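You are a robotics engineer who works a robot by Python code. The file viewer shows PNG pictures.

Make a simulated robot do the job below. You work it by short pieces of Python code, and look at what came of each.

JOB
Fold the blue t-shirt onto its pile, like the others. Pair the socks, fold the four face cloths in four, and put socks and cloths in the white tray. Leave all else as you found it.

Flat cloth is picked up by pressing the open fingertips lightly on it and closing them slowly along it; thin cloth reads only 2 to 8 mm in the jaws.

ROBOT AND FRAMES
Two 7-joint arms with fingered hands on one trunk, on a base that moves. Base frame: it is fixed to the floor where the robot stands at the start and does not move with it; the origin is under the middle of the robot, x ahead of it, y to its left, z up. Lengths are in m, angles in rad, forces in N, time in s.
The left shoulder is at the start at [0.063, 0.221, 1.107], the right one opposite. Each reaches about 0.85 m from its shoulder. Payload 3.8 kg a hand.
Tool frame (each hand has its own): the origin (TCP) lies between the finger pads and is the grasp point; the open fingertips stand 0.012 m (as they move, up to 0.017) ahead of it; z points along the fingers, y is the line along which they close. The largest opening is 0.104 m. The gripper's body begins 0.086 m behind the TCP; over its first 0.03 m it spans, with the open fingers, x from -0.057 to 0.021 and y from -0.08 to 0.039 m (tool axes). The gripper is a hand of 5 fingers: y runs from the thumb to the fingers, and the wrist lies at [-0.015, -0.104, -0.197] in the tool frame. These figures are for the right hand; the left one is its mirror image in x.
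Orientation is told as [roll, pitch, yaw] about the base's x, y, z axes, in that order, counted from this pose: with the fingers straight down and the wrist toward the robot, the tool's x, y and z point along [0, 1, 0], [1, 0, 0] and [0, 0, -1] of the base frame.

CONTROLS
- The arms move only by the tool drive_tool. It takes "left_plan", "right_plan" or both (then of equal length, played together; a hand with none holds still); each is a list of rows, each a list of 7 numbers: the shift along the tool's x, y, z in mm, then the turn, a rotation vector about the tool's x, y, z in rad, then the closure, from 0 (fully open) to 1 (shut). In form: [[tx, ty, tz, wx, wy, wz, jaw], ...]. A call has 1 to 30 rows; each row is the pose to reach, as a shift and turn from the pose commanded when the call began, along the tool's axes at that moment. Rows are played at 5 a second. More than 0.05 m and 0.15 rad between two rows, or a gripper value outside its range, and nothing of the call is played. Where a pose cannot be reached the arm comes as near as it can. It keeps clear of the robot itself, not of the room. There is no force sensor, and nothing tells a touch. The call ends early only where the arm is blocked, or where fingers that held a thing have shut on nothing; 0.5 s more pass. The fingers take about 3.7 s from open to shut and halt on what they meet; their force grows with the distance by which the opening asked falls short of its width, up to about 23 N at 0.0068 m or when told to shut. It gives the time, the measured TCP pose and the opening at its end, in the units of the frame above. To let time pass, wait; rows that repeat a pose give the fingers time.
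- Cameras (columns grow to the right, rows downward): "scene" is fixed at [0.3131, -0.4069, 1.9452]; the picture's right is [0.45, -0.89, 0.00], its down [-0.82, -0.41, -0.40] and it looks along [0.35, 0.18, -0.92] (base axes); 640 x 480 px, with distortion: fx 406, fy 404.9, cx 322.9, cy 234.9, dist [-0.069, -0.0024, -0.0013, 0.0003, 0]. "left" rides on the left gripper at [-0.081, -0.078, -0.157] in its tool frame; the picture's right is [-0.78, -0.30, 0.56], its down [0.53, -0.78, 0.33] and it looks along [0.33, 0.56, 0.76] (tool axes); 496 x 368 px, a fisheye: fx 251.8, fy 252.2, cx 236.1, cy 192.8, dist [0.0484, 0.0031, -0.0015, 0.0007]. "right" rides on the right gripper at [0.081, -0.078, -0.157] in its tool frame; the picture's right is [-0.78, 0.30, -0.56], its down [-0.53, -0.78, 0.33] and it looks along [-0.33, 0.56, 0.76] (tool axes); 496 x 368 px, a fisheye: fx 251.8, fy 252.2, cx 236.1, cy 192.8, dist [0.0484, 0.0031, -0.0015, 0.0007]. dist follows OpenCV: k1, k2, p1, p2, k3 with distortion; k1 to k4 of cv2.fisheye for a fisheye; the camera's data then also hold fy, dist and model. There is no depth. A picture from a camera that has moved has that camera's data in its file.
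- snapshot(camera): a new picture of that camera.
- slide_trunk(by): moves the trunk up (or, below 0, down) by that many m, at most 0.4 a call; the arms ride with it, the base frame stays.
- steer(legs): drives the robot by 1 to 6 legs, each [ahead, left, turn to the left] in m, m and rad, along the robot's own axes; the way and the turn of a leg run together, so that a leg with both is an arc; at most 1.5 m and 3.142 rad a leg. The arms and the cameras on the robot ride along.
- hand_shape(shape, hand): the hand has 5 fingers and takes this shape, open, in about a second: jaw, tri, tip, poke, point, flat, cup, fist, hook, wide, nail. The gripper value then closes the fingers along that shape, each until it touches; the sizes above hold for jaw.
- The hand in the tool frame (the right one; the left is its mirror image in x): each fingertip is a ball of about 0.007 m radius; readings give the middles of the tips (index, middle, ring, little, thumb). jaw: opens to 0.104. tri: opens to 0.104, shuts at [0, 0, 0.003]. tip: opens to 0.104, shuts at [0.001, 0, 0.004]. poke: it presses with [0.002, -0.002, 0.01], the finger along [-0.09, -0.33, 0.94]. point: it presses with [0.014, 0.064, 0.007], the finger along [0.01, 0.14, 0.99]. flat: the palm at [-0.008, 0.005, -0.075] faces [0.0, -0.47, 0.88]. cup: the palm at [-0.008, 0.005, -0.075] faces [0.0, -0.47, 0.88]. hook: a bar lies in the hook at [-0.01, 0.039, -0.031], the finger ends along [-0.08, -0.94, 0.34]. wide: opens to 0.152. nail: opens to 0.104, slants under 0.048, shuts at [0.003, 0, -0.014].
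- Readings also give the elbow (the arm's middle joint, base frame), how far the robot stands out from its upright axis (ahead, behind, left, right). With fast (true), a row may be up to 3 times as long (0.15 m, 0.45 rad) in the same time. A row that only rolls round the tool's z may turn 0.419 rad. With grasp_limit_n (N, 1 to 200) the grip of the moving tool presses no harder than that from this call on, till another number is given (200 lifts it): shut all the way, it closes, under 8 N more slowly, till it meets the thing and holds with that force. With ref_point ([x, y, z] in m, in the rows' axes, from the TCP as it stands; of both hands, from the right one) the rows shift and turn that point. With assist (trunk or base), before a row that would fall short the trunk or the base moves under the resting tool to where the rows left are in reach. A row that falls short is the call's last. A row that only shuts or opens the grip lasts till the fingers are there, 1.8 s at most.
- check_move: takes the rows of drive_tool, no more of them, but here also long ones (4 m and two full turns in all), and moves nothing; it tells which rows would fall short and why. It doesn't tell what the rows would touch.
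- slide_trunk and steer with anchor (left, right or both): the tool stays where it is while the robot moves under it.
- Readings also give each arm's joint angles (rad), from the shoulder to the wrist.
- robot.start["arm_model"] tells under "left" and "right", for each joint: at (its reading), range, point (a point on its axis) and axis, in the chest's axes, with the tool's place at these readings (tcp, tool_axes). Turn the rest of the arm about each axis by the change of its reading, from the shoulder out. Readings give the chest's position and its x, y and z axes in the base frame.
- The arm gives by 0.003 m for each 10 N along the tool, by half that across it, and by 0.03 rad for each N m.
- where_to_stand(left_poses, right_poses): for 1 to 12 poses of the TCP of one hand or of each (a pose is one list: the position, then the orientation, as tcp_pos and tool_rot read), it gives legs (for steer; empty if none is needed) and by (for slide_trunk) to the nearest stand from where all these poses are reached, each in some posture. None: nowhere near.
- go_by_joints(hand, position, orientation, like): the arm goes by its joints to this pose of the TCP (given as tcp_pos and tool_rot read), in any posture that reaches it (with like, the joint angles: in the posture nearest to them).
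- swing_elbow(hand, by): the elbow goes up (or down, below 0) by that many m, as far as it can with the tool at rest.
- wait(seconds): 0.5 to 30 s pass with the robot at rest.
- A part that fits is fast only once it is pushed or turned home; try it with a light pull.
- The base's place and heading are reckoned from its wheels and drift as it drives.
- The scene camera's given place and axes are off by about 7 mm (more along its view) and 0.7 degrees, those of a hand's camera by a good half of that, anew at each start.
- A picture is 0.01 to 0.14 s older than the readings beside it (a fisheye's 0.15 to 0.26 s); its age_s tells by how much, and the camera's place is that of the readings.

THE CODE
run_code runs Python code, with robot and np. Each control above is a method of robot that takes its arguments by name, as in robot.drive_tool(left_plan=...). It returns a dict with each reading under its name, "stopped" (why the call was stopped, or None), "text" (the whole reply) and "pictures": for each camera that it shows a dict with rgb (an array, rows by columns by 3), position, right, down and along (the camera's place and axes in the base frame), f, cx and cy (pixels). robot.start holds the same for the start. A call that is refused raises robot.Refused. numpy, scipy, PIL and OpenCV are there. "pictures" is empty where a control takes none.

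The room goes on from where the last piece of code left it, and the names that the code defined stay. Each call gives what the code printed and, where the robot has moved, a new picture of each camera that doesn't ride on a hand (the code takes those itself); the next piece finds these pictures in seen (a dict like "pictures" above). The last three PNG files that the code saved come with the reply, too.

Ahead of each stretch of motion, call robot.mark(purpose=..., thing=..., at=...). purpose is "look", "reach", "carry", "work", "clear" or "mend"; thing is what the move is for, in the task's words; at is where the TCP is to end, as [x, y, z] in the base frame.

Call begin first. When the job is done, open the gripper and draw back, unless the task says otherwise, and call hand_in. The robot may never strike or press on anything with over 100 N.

Request:
begin()

```text
The code runs in /workdir/runs/start0.
time: 0.0
left_tcp_pos: [0.4951, 0.1696, 0.9802]
left_tool_rot: [0.004, 0.005, -0.005]
left_width: 0.1037
left_shape: jaw
left_fingertips: [[-0.0059, 0.0581, 0.0024], [0.0112, 0.0588, 0.004], [0.0274, 0.0597, 0.0002], [0.0433, 0.0572, -0.0197], [-0.0005, -0.0591, 0.0012]]
left_joint angles: [1.255, 0.925, -0.803, 2.196, 0.942, -1.7, 0.965]
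left_elbow: [0.2421, 0.4411, 1.0322]
right_tcp_pos: [0.44, -0.2278, 0.9858]
right_tool_rot: [0.0, -0.003, 0.007]
right_width: 0.1037
right_shape: jaw
right_fingertips: [[0.0058, 0.0574, 0.0029], [-0.0113, 0.0592, 0.0034], [-0.0276, 0.0586, -0.0001], [-0.0431, 0.0569, -0.0186], [0.0, -0.0591, 0.0019]]
right_joint angles: [-0.077, 1.923, 0.471, 2.402, 1.361, -1.093, 1.108]
right_elbow: [0.119, -0.49, 1.2101]
trunk travel left (down, up): [-0.189, 0.267]
robot x, y, heading: [0.0011, 0.0007, -0.003]
stands out: [0.57, 0.32, 0.52, 0.57]
chest position: [0.0243, -0.0, 1.1182]
chest axes: [[0.9824, 0.0, -0.1869], [0.0, 1.0, 0.0], [0.1869, 0.0, 0.9824]]
at 0 s; pictures: scene
```

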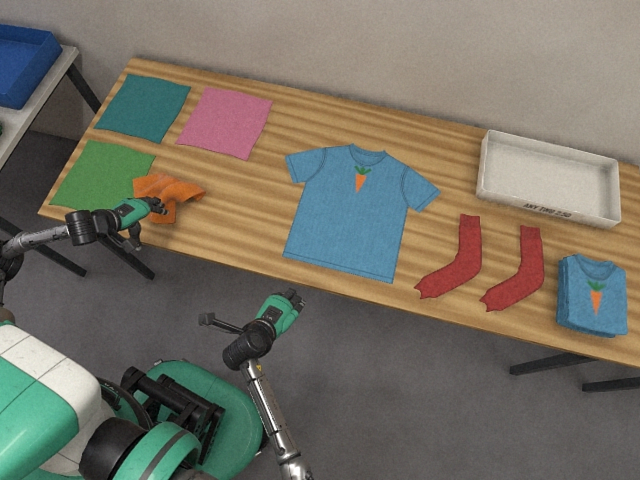

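```python
import numpy as np, cv2, os
from PIL import Image
print(robot.start.keys())
for k,v in robot.start.items():
    if k not in ('pictures','text'): print(k, v)
print(robot.start['pictures'].keys())
p=robot.start['pictures']['scene']
print({k:v for k,v in p.items() if k!='rgb'})
ims=[]
for i in range(6):
    ims.append(robot.snapshot(camera='scene'))
print(ims[0].keys())
print(ims[0]['text'])
```

```text
dict_keys(['stopped', 'text', 'time', 'left_tcp_pos', 'left_tool_rot', 'left_width', 'left_shape', 'left_fingertips', 'left_joint angles', 'left_elbow', 'right_tcp_pos', 'right_tool_rot', 'right_width', 'right_shape', 'right_fingertips', 'right_joint angles', 'right_elbow', 'trunk travel left (down, up)', 'robot x, y, heading', 'stands out', 'chest position', 'chest axes', 'pictures', 'arm_model'])
stopped None
time 0.0
left_tcp_pos [0.4951, 0.1696, 0.9802]
left_tool_rot [0.004, 0.005, -0.005]
left_width 0.1037
left_shape jaw
left_fingertips [[-0.0059, 0.0581, 0.0024], [0.0112, 0.0588, 0.004], [0.0274, 0.0597, 0.0002], [0.0433, 0.0572, -0.0197], [-0.0005, -0.0591, 0.0012]]
left_joint angles [1.255, 0.925, -0.803, 2.196, 0.942, -1.7, 0.965]
left_elbow [0.2421, 0.4411, 1.0322]
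right_tcp_pos [0.44, -0.2278, 0.9858]
right_tool_rot [0.0, -0.003, 0.007]
right_width 0.1037
right_shape jaw
right_fingertips [[0.0058, 0.0574, 0.0029], [-0.0113, 0.0592, 0.0034], [-0.0276, 0.0586, -0.0001], [-0.0431, 0.0569, -0.0186], [0.0, -0.0591, 0.0019]]
right_joint angles [-0.077, 1.923, 0.471, 2.402, 1.361, -1.093, 1.108]
right_elbow [0.119, -0.49, 1.2101]
trunk travel left (down, up) [-0.189, 0.267]
robot x, y, heading [0.0011, 0.0007, -0.003]
stands out [0.57, 0.32, 0.52, 0.57]
chest position [0.0243, -0.0, 1.1182]
chest axes [[0.9824, 0.0, -0.1869], [0.0, 1.0, 0.0], [0.1869, 0.0, 0.9824]]
arm_model {'left': {'at': [1.25437, 0.92433, -0.80268, 2.19493, 0.9423, -1.69995, 0.96464], 'range': [[-1.15192, 2.96706], [-0.40143, 2.56563], [-2.56563, 2.56563], [0.03491, 2.51327], [-2.86234, 2.86234], [-2.00713, 2.00713], [-3.00197, 3.00197]], 'point': [[0.0404, 0.1521, -0.0037], [0.0404, 0.2211, -0.0037], [0.0906, 0.291, -0.0201], [0.2302, 0.4414, -0.0442], [0.2868, 0.3672, 0.0122], [0.35, 0.1847, 0.1238], [0.3906, 0.1847, 0.0867]], 'axis': [[0.0, -1.0, 0.0], [0.3109, 0.0, 0.9504], [-0.5726, -0.7982, 0.1873], [0.3034, -0.4185, -0.856], [-0.2834, 0.8181, -0.5004], [-0.5575, -0.5652, -0.6081], [-0.7373, 0.0004, 0.6756]], 'slides': [False, False, False, False, False, False, False], 'tcp': [0.4886, 0.1699, -0.0511], 'tool_axes': [[0.0041, 1.0, 0.0038], [0.9832, -0.0047, 0.1823], [0.1823, 0.003, -0.9832]]}, 'right': {'at': [-0.07662, 1.92405, 0.47037, 2.40175, 1.36066, -1.09188, 1.10881], 'range': [[-1.15192, 2.96706], [-0.40143, 2.56563], [-2.56563, 2.56563], [0.03491, 2.51327], [-2.86234, 2.86234], [-2.00713, 2.00713], [-3.00197, 3.00197]], 'point': [[0.0404, -0.1521, -0.0037], [0.0404, -0.2211, -0.0037], [0.0427, -0.3033, 0.0265], [0.0754, -0.4904, 0.1076], [0.1592, -0.4219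, 0.1207], [0.2934, -0.2438, 0.1174], [0.3342, -0.2435, 0.0806]], 'axis': [[0.0, -1.0, 0.0], [-0.9971, 0.0, 0.0763], [0.0264, -0.9383, 0.3449], [-0.3882, 0.3084, 0.8685], [0.6016, 0.7987, -0.0147], [0.6018, -0.4411, 0.6658], [0.7434, 0.0047, -0.6688]], 'slides': [False, False, False, False, False, False, False], 'tcp': [0.4335, -0.2279, -0.0562], 'tool_axes': [[-0.0071, 1.0, -0.0007], [0.9815, 0.0071, 0.1913], [0.1913, 0.0006, -0.9815]]}}
dict_keys(['scene', 'right', 'left'])
{'position': array([ 0.3131, -0.4069,  1.9452]), 'right': array([ 0.4497, -0.8932,  0.    ]), 'down': array([-0.8196, -0.4127, -0.3974]), 'along': array([ 0.355 ,  0.1787, -0.9176]), 'f': 406.0, 'cx': 322.9, 'cy': 234.9, 'fy': 404.9, 'dist': array([-0.069 , -0.0024, -0.0013,  0.0003,  0.    ]), 'model': 'radial', 'age_s': 0.096}
dict_keys(['stopped', 'text', 'taken', 'pictures'])
taken
at 0 s; pictures: none, as the robot has not moved
```

```python
def snap(cam,n=1):
    ps=[robot.snapshot(camera=cam)['pictures'][cam] for i in range(n)]
    p=dict(ps[-1]); p['rgb']=np.mean([q['rgb'].astype(float) for q in ps],0).round().astype(np.uint8)
    return p
def save(img,name,scale=1,box=None):
    if isinstance(img,dict): img=img['rgb']
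    if box is not None: img=img[box[1]:box[3],box[0]:box[2]]
    img=cv2.resize(img,None,fx=scale,fy=scale,interpolation=cv2.INTER_CUBIC)
    Image.fromarray(img).save(name)
S0=snap('scene',10); L0=snap('left',4); R0=snap('right',4)
save(S0,'s.png',2); save(L0,'l.png',2); save(R0,'r.png',2)
print({k:v for k,v in L0.items() if k!='rgb'})
print({k:v for k,v in R0.items() if k!='rgb'})
```

```text
{'position': array([0.4175, 0.0889, 1.1378]), 'right': array([-0.3015, -0.7733, -0.5577]), 'down': array([-0.7766,  0.5385, -0.3268]), 'along': array([ 0.5531,  0.3346, -0.763 ]), 'f': 251.8, 'cx': 236.1, 'cy': 192.8, 'fy': 252.2, 'dist': array([ 0.0484,  0.0031, -0.0015,  0.0007]), 'model': 'fisheye', 'age_s': 0.175}
{'position': array([ 0.3612, -0.1491,  1.1424]), 'right': array([ 0.3004, -0.7741,  0.5573]), 'down': array([-0.7709, -0.5411, -0.336 ]), 'along': array([ 0.5617, -0.3288, -0.7592]), 'f': 251.8, 'cx': 236.1, 'cy': 192.8, 'fy': 252.2, 'dist': array([ 0.0484,  0.0031, -0.0015,  0.0007]), 'model': 'fisheye', 'age_s': 0.201}
at 0 s; pictures: s.png, l.png, r.png
```

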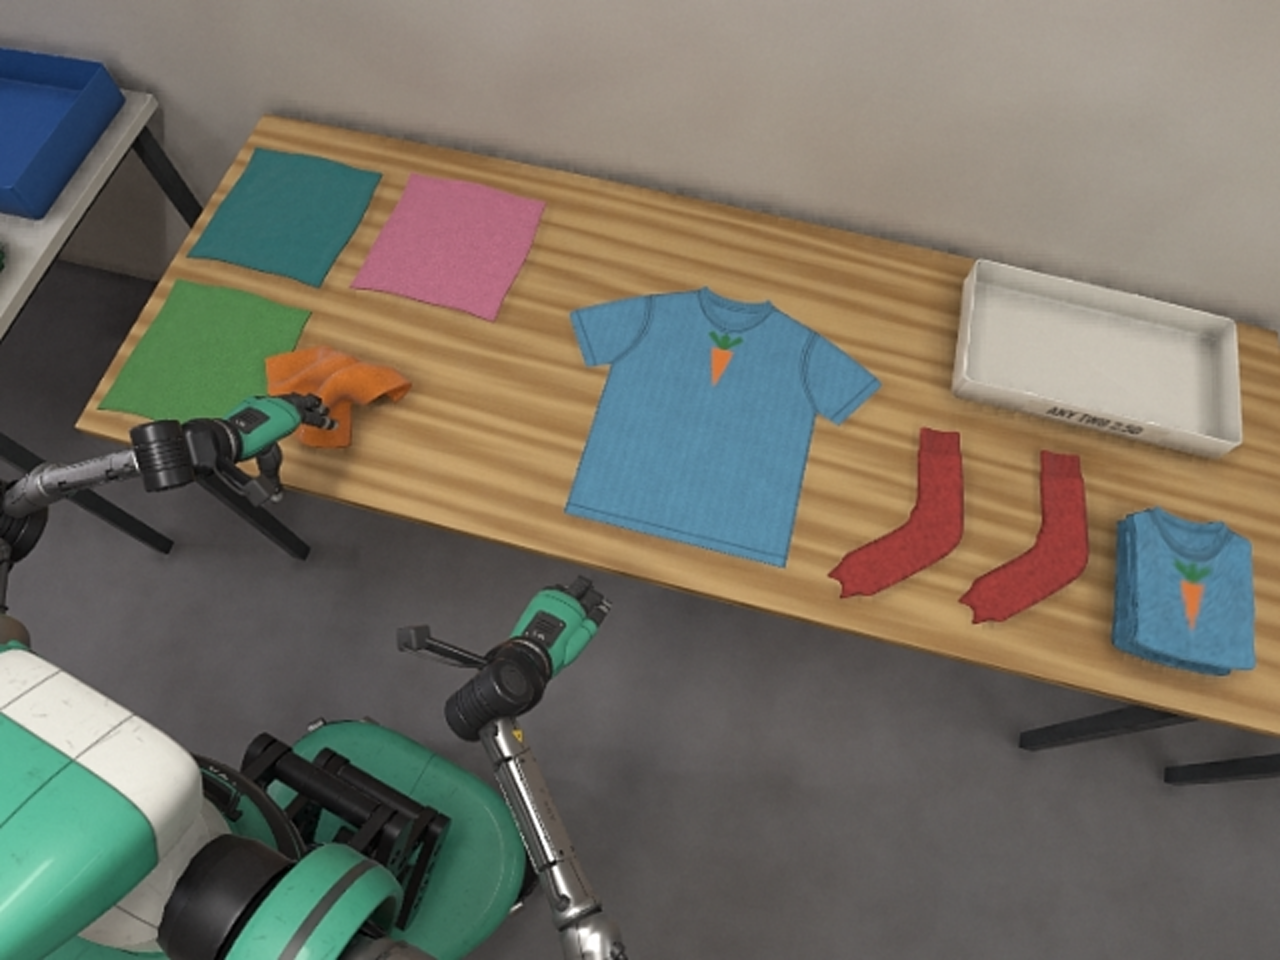

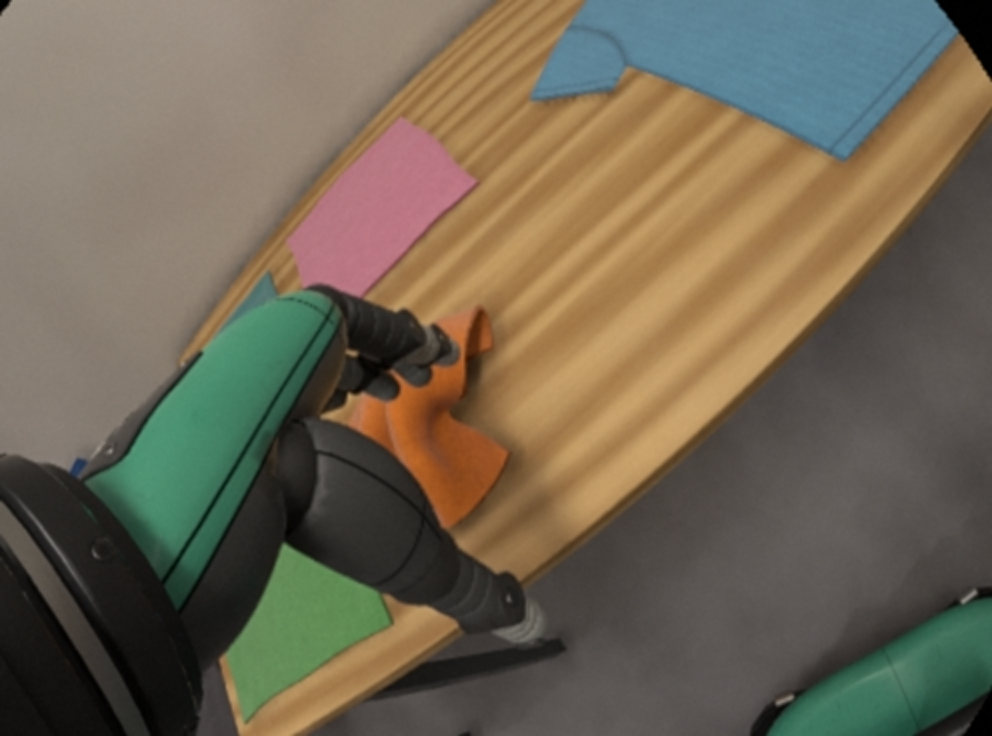

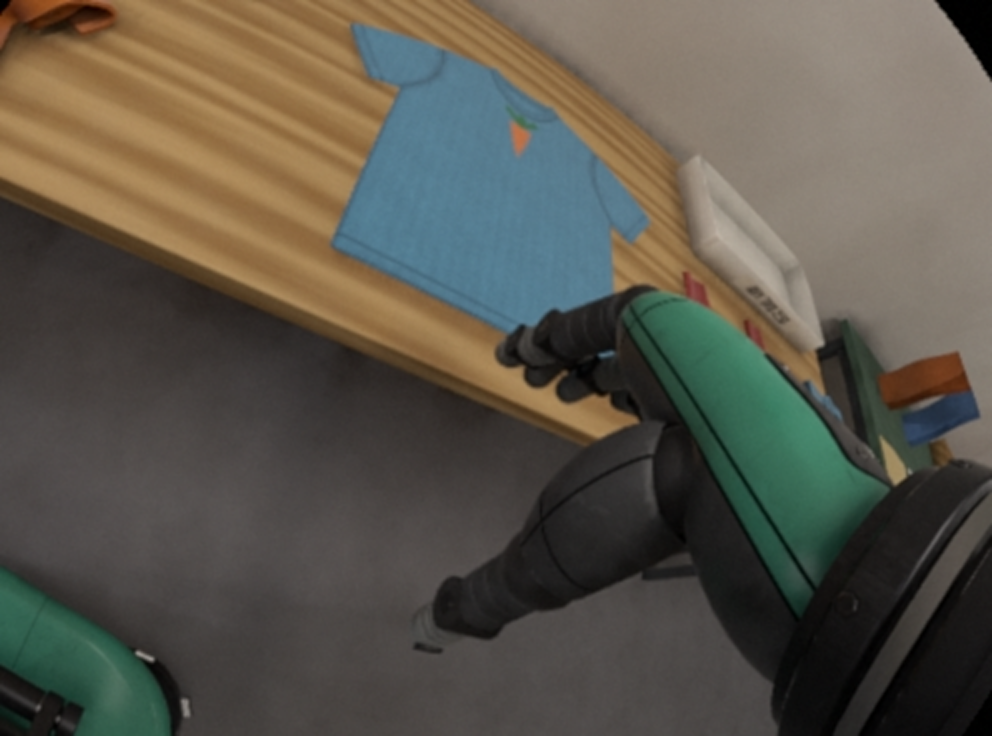

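```python
def camR(p): return np.array([p['right'],p['down'],p['along']],float)  # rows
def K(p): return np.array([[p['f'],0,p['cx']],[0,p['fy'],p['cy']],[0,0,1.]])
def rays(p,uv):
    uv=np.array(uv,float).reshape(-1,1,2)
    if p['model']=='fisheye': n=cv2.fisheye.undistortPoints(uv,K(p),np.array(p['dist'],float))
    else: n=cv2.undistortPointsIter(uv,K(p),np.array(p['dist'],float),None,None,(3,50,1e-9))
    n=n.reshape(-1,2); d=np.c_[n,np.ones(len(n))]@camR(p)
    return d/np.linalg.norm(d,axis=1,keepdims=True)
def onz(p,uv,z):
    d=rays(p,uv); o=np.array(p['position']); t=(z-o[2])/d[:,2]
    return o+d*t[:,None]
def proj(p,X):
    X=np.array(X,float).reshape(-1,3); c=(X-np.array(p['position']))@camR(p).T
    D=np.array(p['dist'],float)
    if p['model']=='fisheye':
        r=np.hypot(c[:,0],c[:,1]); th=np.arctan2(r,c[:,2]); td=th*(1+D[0]*th**2+D[1]*th**4+D[2]*th**6+D[3]*th**8)
        s=td/np.maximum(r,1e-12); x=c[:,0]*s; y=c[:,1]*s
        bad=th>1.45
    else:
        a=c[:,0]/c[:,2]; b=c[:,1]/c[:,2]; r2=a*a+b*b; k=1+D[0]*r2+D[1]*r2**2+D[4]*r2**3
        x=a*k+2*D[2]*a*b+D[3]*(r2+2*a*a); y=b*k+D[2]*(r2+2*b*b)+2*D[3]*a*b
        bad=(c[:,2]<=0)|(r2>2.5)
    uv=np.c_[p['f']*x+p['cx'],p['fy']*y+p['cy']]; uv[bad]=-1e3
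    return uv
def tri(obs):
    A=np.zeros((3,3));b=np.zeros(3);L=[]
    for p,uv in obs:
        d=rays(p,[uv])[0];o=np.array(p['position']);M=np.eye(3)-np.outer(d,d);A+=M;b+=M@o;L.append((M,o))
    X=np.linalg.solve(A,b)
    return X,[round(float(np.linalg.norm(M@(X-o))),4) for M,o in L]
h=lambda u,v:((u+.5)/2-.5,(v+.5)/2-.5)
pts={'hemL':[(S0,h(566,511)),(L0,h(846,160)),(R0,h(332,244))],
'slvLtop':[(S0,h(570,313)),(L0,h(531,100)),(R0,h(352,24))],
'slvLbot':[(S0,h(586,366)),(L0,h(613,91)),(R0,h(369,76))],
'pitL':[(S0,h(609,364)),(L0,h(627,67)),(R0,h(400,87))],
'carrot':[(S0,h(714,388)),(R0,h(519,157))],
'slvRtop':[(S0,h(881,383)),(R0,h(650,219))],
'pinkNR':[(S0,h(494,320)),(L0,h(478,183))],
'pinkFR':[(S0,h(546,203)),(L0,h(402,118))],
'greenNL':[(S0,h(99,408)),(L0,h(247,721))],
}
for k,o in pts.items():
    X,e=tri(o); print(k,X.round(4),e, tri(o[1:])[0].round(4) if len(o)>2 else '')
```

```text
hemL [ 0.632  -0.1189  0.8196] [0.0083, 0.0078, 0.0085] [ 0.636  -0.1249  0.8103]
slvLtop [0.9408 0.0405 0.819 ] [0.012, 0.0095, 0.0065] [0.9392 0.035  0.8165]
slvLbot [ 0.8631 -0.0297  0.8191] [0.0105, 0.0097, 0.0073] [ 0.8637 -0.0344  0.8153]
pitL [ 0.8823 -0.0619  0.82  ] [0.0113, 0.0095, 0.0085] [ 0.8872 -0.0675  0.8133]
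carrot [ 0.9134 -0.2264  0.8344] [0.0048, 0.0048] 
slvRtop [ 1.0409 -0.4544  0.8356] [0.0018, 0.0018] 
pinkNR [0.8716 0.1478 0.8193] [0.0105, 0.0105] 
pinkFR [1.1278 0.1933 0.8164] [0.0123, 0.0123] 
greenNL [0.4575 0.7041 0.7669] [0.0039, 0.0039]
at 0 s; pictures: none, as the robot has not moved
```

```python
def ortho(p,z,xr,yr,res=0.001,grid=0.1,rot=0.0,org=(0,0)):
    # picture: up = +x (of frame rotated by rot about org), right = -y
    xs=np.arange(xr[1],xr[0],-res); ys=np.arange(yr[1],yr[0],-res)
    XX,YY=np.meshgrid(xs,ys,indexing='ij')
    c,s=np.cos(rot),np.sin(rot)
    P=np.c_[org[0]+c*XX.ravel()-s*YY.ravel(),org[1]+s*XX.ravel()+c*YY.ravel(),np.full(XX.size,z)]
    uv=proj(p,P).astype(np.float32).reshape(XX.shape+(2,))
    im=cv2.remap(p['rgb'],uv[...,0],uv[...,1],cv2.INTER_CUBIC).copy()
    if grid:
        ov=im.copy()
        for x in np.arange(np.ceil(xr[0]/grid)*grid,xr[1],grid):
            r=int(round((xr[1]-x)/res)); cv2.line(ov,(0,r),(im.shape[1],r),(255,255,255),1)
        for y in np.arange(np.ceil(yr[0]/grid)*grid,yr[1],grid):
            r=int(round((yr[1]-y)/res)); cv2.line(ov,(r,0),(r,im.shape[0]),(255,255,255),1)
        im=cv2.addWeighted(im,0.7,ov,0.3,0)
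        for x in np.arange(np.ceil(xr[0]/grid)*grid,xr[1],grid):
            r=int(round((xr[1]-x)/res)); cv2.putText(im,'%.2f'%x,(2,r-2),0,0.4,(255,255,0),1)
        for y in np.arange(np.ceil(yr[0]/grid)*grid,yr[1],grid):
            r=int(round((yr[1]-y)/res)); cv2.putText(im,'%.2f'%y,(r+2,12),0,0.4,(255,255,0),1)
    return im
save(ortho(S0,0.815,(0.2,1.5),(-1.3,1.0),0.0015),'o.png')
save(S0,'z1.png',6,(530,230,640,350))
save(S0,'z2.png',6,(110,150,230,250))
```

```text
at 0 s; pictures: o.png, z1.png, z2.png
```

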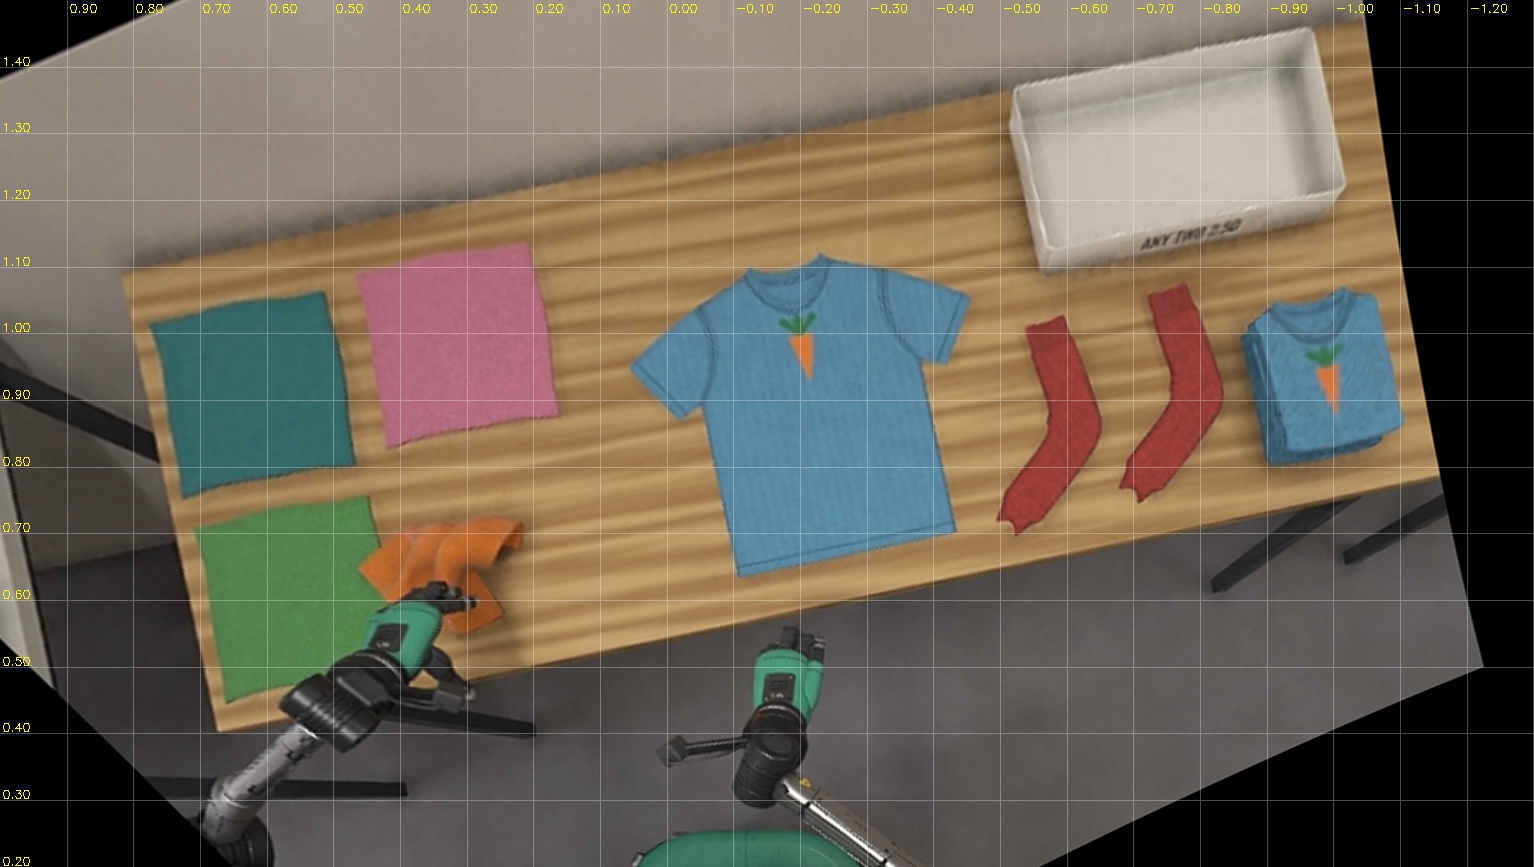

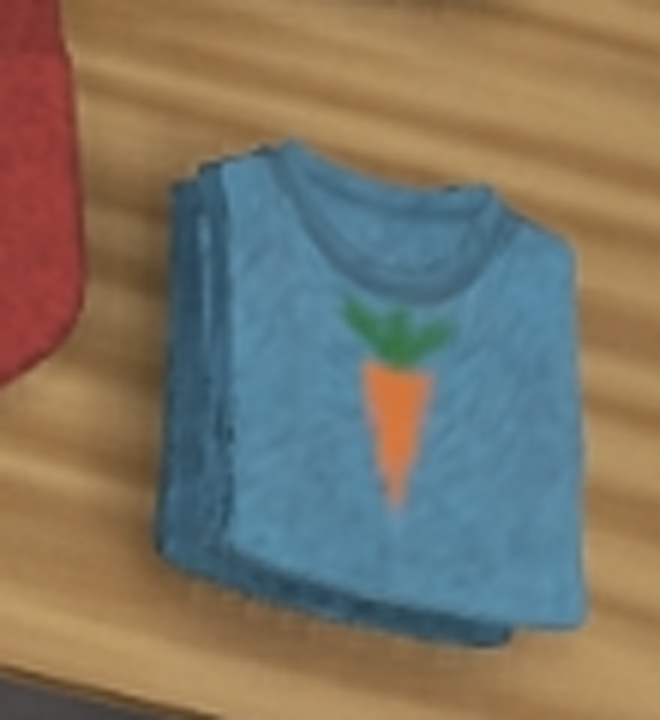

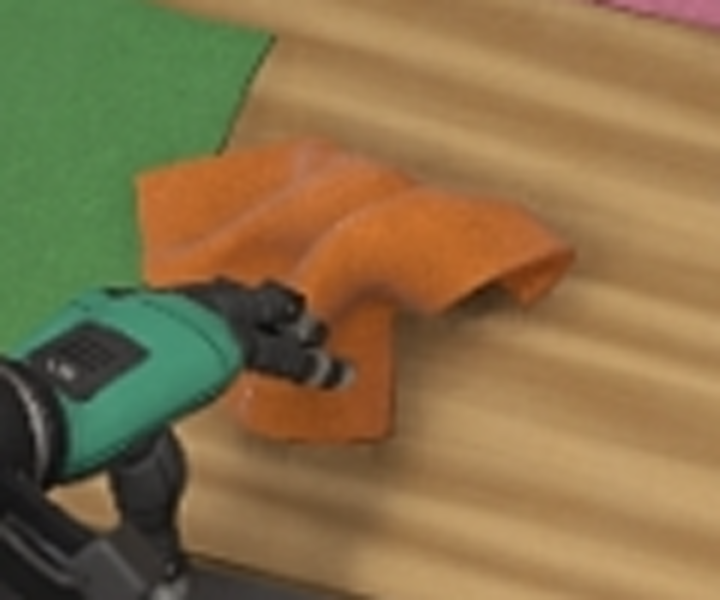

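```python
TH=0.207
def toT(P,th=TH,org=(0.585,-0.2)):
    P=np.array(P,float).reshape(-1,3).copy(); c,s=np.cos(th),np.sin(th)
    d=P[:,:2]-org; P[:,0]=c*d[:,0]+s*d[:,1]; P[:,1]=-s*d[:,0]+c*d[:,1]; return P
print('feet',toT(onz(S0,[h(168,548),h(305,553),h(1022,742),h(1167,775)],0)).round(3))
print('table',toT(onz(S0,[h(76,426),h(265,116),h(600,565),h(1279,732),h(1279,331)],0.815)).round(3))
for z in (0.2,0.3): print('base',z,onz(S0,[h(345,722),h(440,760),h(500,800),h(528,880),h(500,930)],z).round(3))
for z in (0.3,0.4,0.5): print('link',z,onz(S0,[h(265,735),h(448,820)],z).round(3))
for z in (0.6,0.7,0.8,0.9,1.0): print('belly',z,onz(S0,[h(235,830),h(300,850),h(250,780)],z).round(3))
print(tri([(S0,h(318,722)),(L0,h(785,700))]), tri([(S0,h(370,720)),(L0,h(970,597))]),tri([(S0,h(517,908)),(R0,h(185,708))]))
print('robot in table frame',toT([[0,0,0]]))
save(S0,'z1.png',4,(0,300,320,480))
for u in (0.3,0.4,0.5,0.6):
    c,s=np.cos(TH),np.sin(TH)
    f=lambda u,v:[0.585+c*u-s*v,-0.2+s*u+c*v,0.825]
    r=robot.where_to_stand(left_poses=[f(u,0.13)+[0,0,TH-0.5]],right_poses=[f(u,-0.13)+[0,0,TH+0.5]])
    print(u,r['text'])
```

```text
feet [[-0.022  1.203 -0.   ]
 [ 0.062  0.846  0.   ]
 [ 0.061 -0.954  0.   ]
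 [ 0.065 -1.303 -0.   ]]
table [[ 0.003  0.89   0.815]
 [ 0.7    0.888  0.815]
 [ 0.003  0.005  0.815]
 [ 0.003 -0.98   0.815]
 [ 0.698 -1.011  0.815]]
base 0.2 [[ 0.188  0.238  0.2  ]
 [ 0.216  0.019  0.2  ]
 [ 0.206 -0.13   0.2  ]
 [ 0.102 -0.254  0.2  ]
 [-0.002 -0.25   0.2  ]]
base 0.3 [[ 0.195  0.201  0.3  ]
 [ 0.222 -0.005  0.3  ]
 [ 0.212 -0.146  0.3  ]
 [ 0.114 -0.263  0.3  ]
 [ 0.016 -0.259  0.3  ]]
link 0.3 [[ 0.099  0.33   0.3  ]
 [ 0.135 -0.077  0.3  ]]
link 0.4 [[ 0.112  0.285  0.4  ]
 [ 0.146 -0.097  0.4  ]]
link 0.5 [[ 0.125  0.24   0.5  ]
 [ 0.157 -0.117  0.5  ]]
belly 0.6 [[-0.004  0.152  0.6  ]
 [ 0.022  0.044  0.6  ]
 [ 0.069  0.176  0.6  ]]
belly 0.7 [[0.02  0.111 0.7  ]
 [0.043 0.01  0.7  ]
 [0.087 0.132 0.7  ]]
belly 0.8 [[ 0.043  0.069  0.8  ]
 [ 0.065 -0.023  0.8  ]
 [ 0.105  0.089  0.8  ]]
belly 0.9 [[ 0.067  0.028  0.9  ]
 [ 0.087 -0.057  0.9  ]
 [ 0.124  0.046  0.9  ]]
belly 1.0 [[ 0.09  -0.014  1.   ]
 [ 0.108 -0.09   1.   ]
 [ 0.142  0.002  1.   ]]
(array([0.22252749, 0.17926267, 0.42170979]), [0.0457, 0.0457]) (array([ 0.28894857, -0.00686817,  0.74299337]), [0.0439, 0.0439]) (array([ 0.11165682, -0.27321214,  0.20032656]), [0.0645, 0.0645])
robot in table frame [[-0.53140638  0.31596243  0.        ]]
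0.3 legs: [[0.3, 0.0, 0.0]]
by: 0.0
0.4 legs: [[0.375, -0.075, 0.0]]
by: 0.0
0.5 legs: [[0.45, -0.15, 0.0], [0.0, 0.0, 0.262]]
by: 0.0
0.6 legs: None
by: None
at 0 s; pictures: scene, z1.png
```

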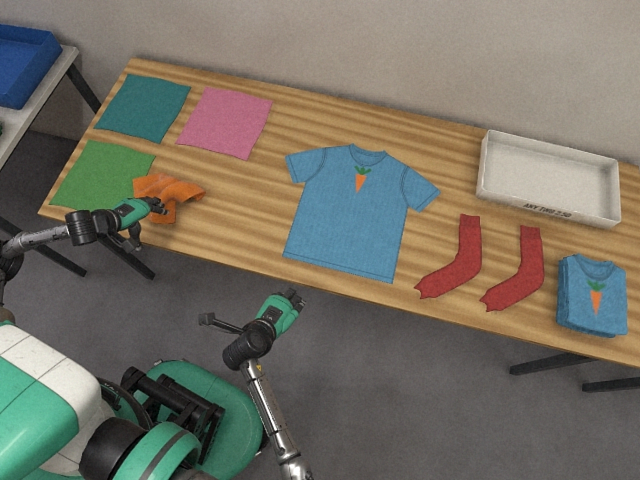

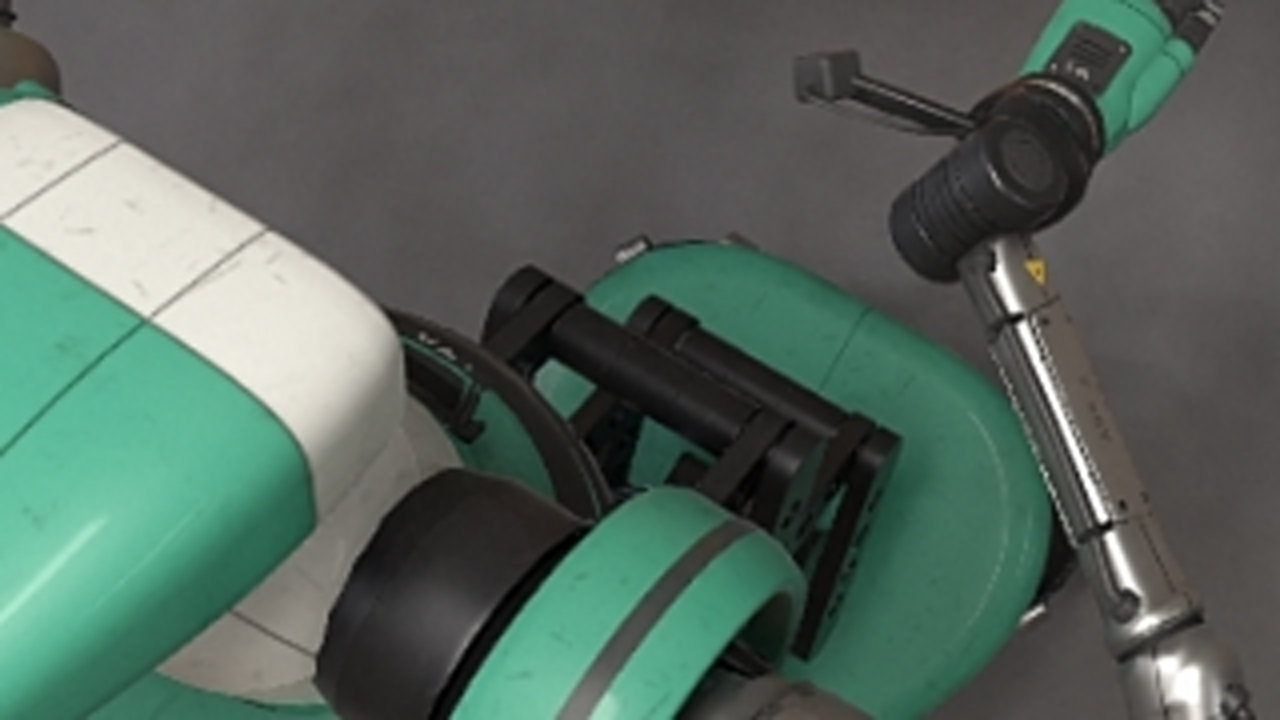

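```python
from scipy.spatial.transform import Rotation as Rot, Slerp
from scipy.optimize import least_squares
R0T=np.array([[0,1,0],[1,0,0],[0,0,-1.]]).T
def rpy2R(rpy): return Rot.from_euler('xyz',rpy).as_matrix()@R0T
def R2rpy(R): return Rot.from_matrix(R@R0T.T).as_euler('xyz')
AM=robot.start['arm_model']
def fk(hand,q):
    m=AM[hand]; R=np.eye(3); t=np.zeros(3); pts=[]
    for i in range(7):
        a=np.array(m['axis'][i]); a=a/np.linalg.norm(a); p=np.array(m['point'][i])
        pts.append(R@p+t)
        Ri=Rot.from_rotvec(a*(q[i]-m['at'][i])).as_matrix()
        t=R@(p-Ri@p)+t; R=R@Ri
    return R@np.array(m['tcp'])+t, R@np.array(m['tool_axes']).T, np.array(pts)
CP=np.array(robot.start['chest position']); CR=np.array(robot.start['chest axes']).T
for hd in ('left','right'):
    p,R,pts=fk(hd,robot.start[hd+'_joint angles']); print(CP+CR@p,R2rpy(CR@R),CP+CR@pts[3],CP+CR@pts[5])
def rows_rel(p0,R0,poses):
    return [list((R0.T@(np.array(p)-p0))*1000)+list(Rot.from_matrix(R0.T@R).as_rotvec())+[j] for p,R,j in poses]
p0=np.array(robot.start['right_tcp_pos']);Rr=rpy2R(robot.start['right_tool_rot'])
for x,y,z,rpy in [(0.70,-0.13,0.825,(0,0,0)),(0.74,-0.13,0.825,(0,0,0)),(0.77,-0.13,0.825,(0,0,0)),(0.80,-0.13,0.825,(0,0,0)),(0.70,-0.13,0.825,(0,0,0.8)),(0.66,-0.1,0.825,(0,0,1.57)),(0.3,-0.1,0.825,(0,0,1.57)),(0.3,-0.13,0.825,(0,0,0.)),(0.3,-0.13,0.825,(0,0,0.6)),(0.6,-0.13,1.33,(0,0,0)),(0.7,-0.13,1.33,(0,-0.7,0)),(0.85,-0.13,0.86,(0,-0.7,0))]:
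    r=robot.check_move(right_plan=rows_rel(p0,Rr,[((x,y,z),rpy2R(rpy),0)]))
    print((x,y,z,rpy),r['text'])
print(r.keys())
```

```text
[0.49463739 0.16997465 0.97691279] [ 0.00354669  0.00363916 -0.00473193] [0.24210686 0.4415253  1.03192901] [0.39096045 0.18466444 1.17453964]
[ 0.43946443 -0.22794375  0.98190359] [ 0.00053211 -0.00386446  0.00726436] [ 0.11844433 -0.49051344  1.20953732] [ 0.33440212 -0.24384592  1.17870011]
(0.7, -0.13, 0.825, (0, 0, 0)) right hand would fall short: row 1 (row 1: joint 1, 2 at its end (1 is at the shoulder); short by 0.046 m and 0.0 rad; another posture of the arm reaches the last pose; with assist the robot looks for a place from which the rows are in reach)
right fingertips at the last pose, as now bent (base frame): [[0.758, -0.124, 0.821], [0.759, -0.141, 0.82], [0.759, -0.158, 0.824], [0.757, -0.173, 0.843], [0.641, -0.13, 0.822]]
(0.74, -0.13, 0.825, (0, 0, 0)) right hand would fall short: row 1 (row 1: joint 1, 2 at its end (1 is at the shoulder); short by 0.078 m and 0.0 rad; another posture of the arm reaches the last pose; with assist the robot looks for a place from which the rows are in reach)
right fingertips at the last pose, as now bent (base frame): [[0.798, -0.124, 0.821], [0.799, -0.141, 0.82], [0.799, -0.158, 0.824], [0.797, -0.173, 0.843], [0.681, -0.13, 0.822]]
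(0.77, -0.13, 0.825, (0, 0, 0)) right hand would fall short: row 1 (row 1: joint 1, 2 at its end (1 is at the shoulder); short by 0.103 m and 0.0 rad; another posture of the arm reaches the last pose; with assist the robot looks for a place from which the rows are in reach)
right fingertips at the last pose, as now bent (base frame): [[0.828, -0.124, 0.821], [0.829, -0.141, 0.82], [0.829, -0.158, 0.824], [0.827, -0.173, 0.843], [0.711, -0.13, 0.822]]
(0.8, -0.13, 0.825, (0, 0, 0)) right hand would fall short: row 1 (row 1: joint 1, 2 at its end (1 is at the shoulder); short by 0.129 m and 0.0 rad; the last pose is in reach with the trunk moved by -0.15 m; with assist the robot looks for a place from which the rows are in reach)
right fingertips at the last pose, as now bent (base frame): [[0.858, -0.124, 0.821], [0.859, -0.141, 0.82], [0.859, -0.158, 0.824], [0.857, -0.173, 0.843], [0.741, -0.13, 0.822]]
(0.7, -0.13, 0.825, (0, 0, 0.8)) right hand would fall short: row 1 (row 1: joint 1, 2 at its end (1 is at the shoulder); short by 0.04 m and 0.105 rad; another posture of the arm reaches the last pose; with assist the robot looks for a place from which the rows are in reach)
right fingertips at the last pose, as now bent (base frame): [[0.736, -0.084, 0.821], [0.749, -0.095, 0.82], [0.761, -0.107, 0.824], [0.77, -0.119, 0.843], [0.659, -0.172, 0.822]]
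(0.66, -0.1, 0.825, (0, 0, 1.57)) right hand would fall short: row 1 (row 1: joint 1, 2 at its end (1 is at the shoulder); short by 0.056 m and 0.279 rad; another posture of the arm reaches the last pose; with assist the robot looks for a place from which the rows are in reach)
right fingertips at the last pose, as now bent (base frame): [[0.654, -0.042, 0.821], [0.671, -0.041, 0.82], [0.688, -0.041, 0.824], [0.703, -0.043, 0.843], [0.66, -0.159, 0.822]]
(0.3, -0.1, 0.825, (0, 0, 1.57)) right hand would fall short: row 1 (row 1: joint 4 at its end (1 is at the shoulder); short by 0.16 m and 0.995 rad; another posture of the arm reaches the last pose; with assist the robot looks for a place from which the rows are in reach)
right fingertips at the last pose, as now bent (base frame): [[0.294, -0.042, 0.821], [0.311, -0.041, 0.82], [0.328, -0.041, 0.824], [0.343, -0.043, 0.843], [0.3, -0.159, 0.822]]
(0.3, -0.13, 0.825, (0, 0, 0.0)) right hand would fall short: row 1 (row 1: joint 4 at its end (1 is at the shoulder); short by 0.193 m and 0.0 rad; the last pose is in reach with the trunk moved by 0.1 m; with assist the robot looks for a place from which the rows are in reach)
right fingertips at the last pose, as now bent (base frame): [[0.358, -0.124, 0.821], [0.359, -0.141, 0.82], [0.359, -0.158, 0.824], [0.357, -0.173, 0.843], [0.241, -0.13, 0.822]]
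(0.3, -0.13, 0.825, (0, 0, 0.6)) right hand would fall short: row 1 (row 1: joint 4 at its end (1 is at the shoulder); short by 0.188 m and 0.471 rad; the last pose is in reach with the trunk moved by 0.1 m; with assist the robot looks for a place from which the rows are in reach)
right fingertips at the last pose, as now bent (base frame): [[0.344, -0.092, 0.821], [0.355, -0.106, 0.82], [0.364, -0.12, 0.824], [0.371, -0.133, 0.843], [0.251, -0.163, 0.822]]
(0.6, -0.13, 1.33, (0, 0, 0)) right hand would fall short: row 1 (row 1: joint 2 at its end (1 is at the shoulder); short by 0.081 m and 0.0 rad; another posture of the arm reaches the last pose; with assist the robot looks for a place from which the rows are in reach)
right fingertips at the last pose, as now bent (base frame): [[0.657, -0.124, 1.326], [0.658, -0.141, 1.325], [0.658, -0.158, 1.329], [0.656, -0.173, 1.348], [0.54, -0.13, 1.327]]
(0.7, -0.13, 1.33, (0, -0.7, 0)) right hand would fall short: row 1 (row 1: joint 2 at its end (1 is at the shoulder); short by 0.017 m and 0.035 rad; another posture of the arm reaches the last pose; with assist the robot looks for a place from which the rows are in reach)
right fingertips at the last pose, as now bent (base frame): [[0.745, -0.124, 1.364], [0.747, -0.141, 1.364], [0.744, -0.158, 1.367], [0.73, -0.173, 1.381], [0.655, -0.13, 1.29]]
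(0.85, -0.13, 0.86, (0, -0.7, 0)) right hand would fall short: row 1 (row 1: joint 1, 2 at its end (1 is at the shoulder); short by 0.118 m and 0.192 rad; another posture of the arm reaches the last pose; with assist the robot looks for a place from which the rows are in reach)
right fingertips at the last pose, as now bent (base frame): [[0.896, -0.124, 0.895], [0.898, -0.141, 0.895], [0.895, -0.158, 0.898], [0.881, -0.173, 0.911], [0.806, -0.13, 0.82]]
dict_keys(['stopped', 'text', 'right hand would fall short', 'right fingertips at the last pose, as now bent (base frame)', 'pictures'])
at 0 s; pictures: scene
```

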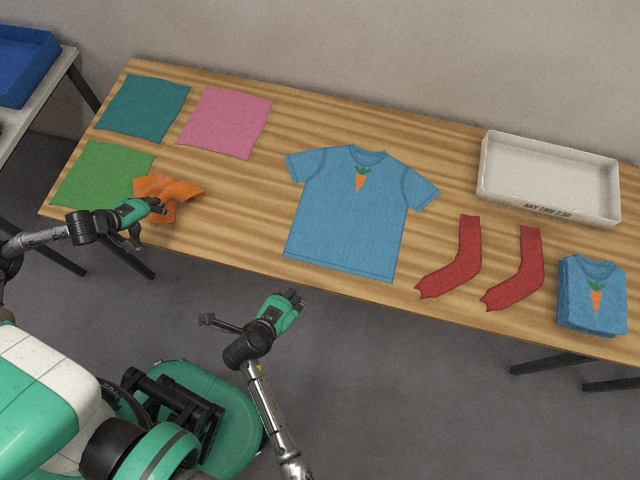

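```python
def ik(hand,p,R,q0,elbow_z=None,CPx=None,CRx=None,w=0.02):
    CPx=CP if CPx is None else CPx; CRx=CR if CRx is None else CRx
    lo,hi=np.array(AM[hand]['range']).T
    def f(q):
        pp,RR,pts=fk(hand,q)
        e=[(CPx+CRx@pp-p)*10,Rot.from_matrix(R.T@CRx@RR).as_rotvec()*2]
        if elbow_z is not None: e.append([((CPx+CRx@pts[3])[2]-elbow_z)*1.0])
        e.append((q-q0)*(w if elbow_z is None else 0.001))
        return np.concatenate(e)
    s=least_squares(f,np.clip(q0,lo+.03,hi-.03),bounds=(lo+.02,hi-.02))
    pp,RR,pts=fk(hand,s.x)
    return s.x,np.linalg.norm(CPx+CRx@pp-p),np.linalg.norm(Rot.from_matrix(R.T@CRx@RR).as_rotvec()),CPx+CRx@pts[3]
qL=np.array(robot.start['left_joint angles'])
qRm=qL*np.array([1,1,-1,1,-1,1,-1])
for sg in ([1,1,-1,1,-1,1,-1],[1,1,1,1,1,1,1],[1,1,-1,1,1,1,1],[1,1,1,1,-1,1,-1],[1,1,-1,1,-1,-1,-1]):
    p,R,pts=fk('right',qL*np.array(sg)); print(sg,(CP+CR@p).round(3),R2rpy(CR@R).round(2),(CP+CR@pts[3]).round(3))
np.set_printoptions(precision=3,suppress=True,linewidth=170)
for pose in [((0.70,0.13,0.825),(0,0,-0.3)),((0.55,0.13,0.825),(0,0,-0.3)),((0.40,0.13,0.825),(0,0,-0.3)),((0.6,0.0,0.825),(0,0,-1.57)),((0.36,0.0,0.825),(0,0,-1.57)),((0.68,0.13,1.3),(0,-0.7,-0.3))]:
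    print(pose)
    for ez in (0.95,1.0,1.05,1.1,1.2):
        q,e,er,el=ik('left',np.array(pose[0]),rpy2R(pose[1]),qL,ez); print('  ',ez,q,round(e,4),round(er,3),el)
```

```text
[1, 1, -1, 1, -1, 1, -1] [-0.015 -0.639  1.258] [-0.58 -0.57 -1.55] [ 0.212 -0.467  1.048]
[1, 1, 1, 1, 1, 1, 1] [ 0.495 -0.17   0.977] [-0.  0.  0.] [ 0.242 -0.441  1.032]
[1, 1, -1, 1, 1, 1, 1] [ 0.289 -0.465  1.415] [ 1.5  -0.7  -1.23] [ 0.212 -0.467  1.048]
[1, 1, 1, 1, -1, 1, -1] [ 0.444 -0.355  1.31 ] [-2.25 -0.26 -0.12] [ 0.242 -0.441  1.032]
[1, 1, -1, 1, -1, -1, -1] [ 0.166 -0.252  1.371] [1.67 0.11 0.09] [ 0.212 -0.467  1.048]
((0.7, 0.13, 0.825), (0, 0, -0.3))
   0.95 [ 1.092  0.278 -0.579  1.171  0.572 -1.222  0.108] 0.0 0.0 [0.303 0.286 0.95 ]
   1.0 [ 1.301  0.465 -1.036  1.171  0.888 -1.06   0.306] 0.0 0.0 [0.314 0.329 1.   ]
   1.05 [ 1.529  0.534 -1.443  1.171  1.133 -0.899  0.427] 0.0 0.0 [0.324 0.344 1.05 ]
   1.1 [ 1.762  0.519 -1.845  1.171  1.378 -0.727  0.504] 0.0 0.0 [0.331 0.341 1.1  ]
   1.2 [ 2.109  0.287 -2.546  1.172  2.046 -0.378  0.412] 0.0002 0.0 [0.339 0.288 1.182]
((0.55, 0.13, 0.825), (0, 0, -0.3))
   0.95 [ 0.915  0.753 -0.824  1.929  0.698 -1.291  0.579] 0.0 0.0 [0.23  0.405 0.95 ]
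   1.0 [ 1.161  0.869 -1.124  1.929  0.799 -1.165  0.723] 0.0 0.0 [0.243 0.427 1.   ]
   1.05 [ 1.454  0.921 -1.466  1.929  0.88  -1.037  0.851] 0.0 0.0 [0.255 0.436 1.05 ]
   1.1 [ 1.76   0.907 -1.819  1.929  0.946 -0.903  0.976] 0.0 0.0 [0.266 0.434 1.1  ]
   1.2 [ 2.252  0.693 -2.418  1.929  1.026 -0.599  1.268] 0.0 0.0 [0.283 0.393 1.2  ]
((0.4, 0.13, 0.825), (0, 0, -0.3))
   0.95 [ 0.546  0.99  -0.691  2.479  0.559 -1.392  0.813] 0.0 0.0 [0.146 0.455 0.95 ]
   1.0 [ 0.854  1.124 -1.001  2.479  0.615 -1.29   0.97 ] 0.0 0.0 [0.168 0.474 1.   ]
   1.05 [ 1.299  1.19  -1.449  2.479  0.653 -1.187  1.117] 0.0 0.0 [0.187 0.481 1.05 ]
   1.1 [ 1.784  1.167 -1.936  2.479  0.676 -1.083  1.264] 0.0 0.0 [0.204 0.479 1.1  ]
   1.2 [ 2.389  0.917 -2.546  2.479  0.663 -0.862  1.598] 0.0 0.0 [0.232 0.443 1.2  ]
((0.6, 0.0, 0.825), (0, 0, -1.57))
   0.95 [ 1.101  0.001 -0.409  1.022  0.935 -1.607 -1.101] 0.0 0.0 [0.311 0.21  0.95 ]
   1.0 [ 1.326  0.26  -1.019  1.022  1.523 -1.319 -0.998] 0.0 0.0 [0.332 0.272 1.   ]
   1.05 [ 1.546  0.333 -1.456  1.022  1.92  -1.122 -1.03 ] 0.0 0.0 [0.343 0.289 1.05 ]
   1.1 [ 1.765  0.313 -1.876  1.022  2.34  -0.963 -1.144] 0.0 0.0 [0.35  0.284 1.1  ]
   1.2 [ 1.965  0.208 -2.292  1.03   2.842 -0.856 -1.351] 0.0005 0.003 [0.352 0.26  1.147]
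((0.36, 0.0, 0.825), (0, 0, -1.57))
   0.95 [ 0.966  0.725 -1.034  2.17   1.29  -1.229 -0.363] 0.0 0.0 [0.239 0.396 0.95 ]
   1.0 [ 1.222  0.805 -1.295  2.17   1.39  -1.052 -0.317] 0.0 0.0 [0.259 0.412 1.   ]
   1.05 [ 1.495  0.831 -1.573  2.17   1.486 -0.883 -0.289] 0.0 0.0 [0.275 0.417 1.05 ]
   1.1 [ 1.763  0.805 -1.846  2.17   1.59  -0.715 -0.282] 0.0 0.0 [0.286 0.412 1.1  ]
   1.2 [ 2.214  0.612 -2.308  2.17   1.938 -0.367 -0.413] 0.0 0.0 [0.298 0.371 1.2  ]
((0.68, 0.13, 1.3), (0, -0.7, -0.3))
   0.95 [ 1.56  -0.036 -0.008  1.452  0.257 -1.482 -0.081] 0.0013 0.007 [0.355 0.21  1.078]
   1.0 [ 1.564 -0.036 -0.008  1.447  0.257 -1.483 -0.081] 0.0008 0.005 [0.355 0.21  1.08 ]
   1.05 [ 1.568 -0.036 -0.008  1.442  0.258 -1.485 -0.081] 0.0003 0.002 [0.356 0.21  1.081]
   1.1 [ 1.637  0.302 -0.379  1.439  0.608 -1.356  0.202] 0.0 0.0 [0.347 0.297 1.1  ]
   1.2 [ 2.117  0.709 -1.251  1.439  1.138 -0.953  0.565] 0.0 0.0 [0.285 0.39  1.2  ]
at 0 s; pictures: none, as the robot has not moved
```

```python
def corr(p,x):
    q=dict(p); Rm=Rot.from_rotvec(x[3:6]).as_matrix()
    q['position']=np.array(p['position'])+x[:3]
    for k in ('right','down','along'): q[k]=Rm@np.array(p[k])
    return q
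cams0={'S':S0,'L':L0,'R':R0}
ob={k:[('S' if p is S0 else 'L' if p is L0 else 'R',uv) for p,uv in o] for k,o in pts.items()} if isinstance(pts,dict) else None
ob={'hemL':[('S',h(566,511)),('L',h(846,160)),('R',h(332,244))],
'slvLtop':[('S',h(570,313)),('L',h(531,100)),('R',h(352,24))],
'slvLbot':[('S',h(586,366)),('L',h(613,91)),('R',h(369,76))],
'pitL':[('S',h(609,364)),('L',h(627,67)),('R',h(400,87))],
'carrot':[('S',h(714,388)),('R',h(519,157))],
'slvRtop':[('S',h(881,383)),('R',h(650,219))],
'slvRbot':[('S',h(838,425)),('R',h(632,244))],
'pinkNR':[('S',h(494,320)),('L',h(478,183))],
'pinkFR':[('S',h(546,203)),('L',h(402,118))],
'pinkFL':[('S',h(411,174)),('L',h(286,241))],
'tealFR':[('S',h(382,173)),('L',h(269,271))],
'greenNL':[('S',h(99,408)),('L',h(247,721))]}
names=list(ob)
def res(x):
    C={'S':corr(S0,x[0:6]),'L':corr(L0,x[6:12]),'R':corr(R0,x[12:18])}; z=x[18]; e=[]
    for i,n in enumerate(names):
        X=[x[19+2*i],x[20+2*i],z]
        for c,uv in ob[n]: e+=list((proj(C[c],X)[0]-uv)/0.7)
    e+=list(x[0:3]/0.006)+list(x[3:6]/0.008)+list(x[6:9]/0.004)+list(x[9:12]/0.007)+list(x[12:15]/0.004)+list(x[15:18]/0.007)
    return np.array(e)
x0=np.r_[np.zeros(18),0.815,np.concatenate([onz(S0,[ob[n][0][1]],0.815)[0,:2] for n in names])]
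s=least_squares(res,x0); print(s.x[:19].round(4),np.sqrt(np.mean(s.fun**2)))
cov=np.linalg.inv(s.jac.T@s.jac); print('sd z',np.sqrt(cov[18,18]))
SC=s.x[:6].copy(); ZT=s.x[18]
Sc=corr(S0,SC)
E=onz(Sc,[h(76,426),h(600,565),h(1279,732),h(265,116),h(1279,331)],ZT); print(E)
TH=np.arctan2(E[2,0]-E[0,0],E[0,1]-E[2,1]); print(TH,np.arctan2(E[4,0]-E[3,0],E[3,1]-E[4,1]))
ORG=E[1,:2].copy()
save(ortho(Sc,ZT,(-0.05,0.75),(-0.4,0.4),0.0008,0.05,TH,ORG),'o.png')
save(ortho(Sc,ZT+0.05,(-0.05,0.75),(-1.05,-0.25),0.0008,0.05,TH,ORG),'o2.png')
```

```text
[-0.002 -0.002 -0.002 -0.01  -0.002 -0.004  0.002  0.001  0.004 -0.006  0.001  0.01  -0.001 -0.    -0.003  0.011  0.01  -0.005  0.808] 0.5335260220526978
sd z 0.005019839196831933
[[ 0.409  0.652  0.808]
 [ 0.589 -0.209  0.808]
 [ 0.793 -1.184  0.808]
 [ 1.089  0.789  0.808]
 [ 1.489 -1.073  0.808]]
0.20620274198740182 0.2112179419301492
at 0 s; pictures: o.png, o2.png
```

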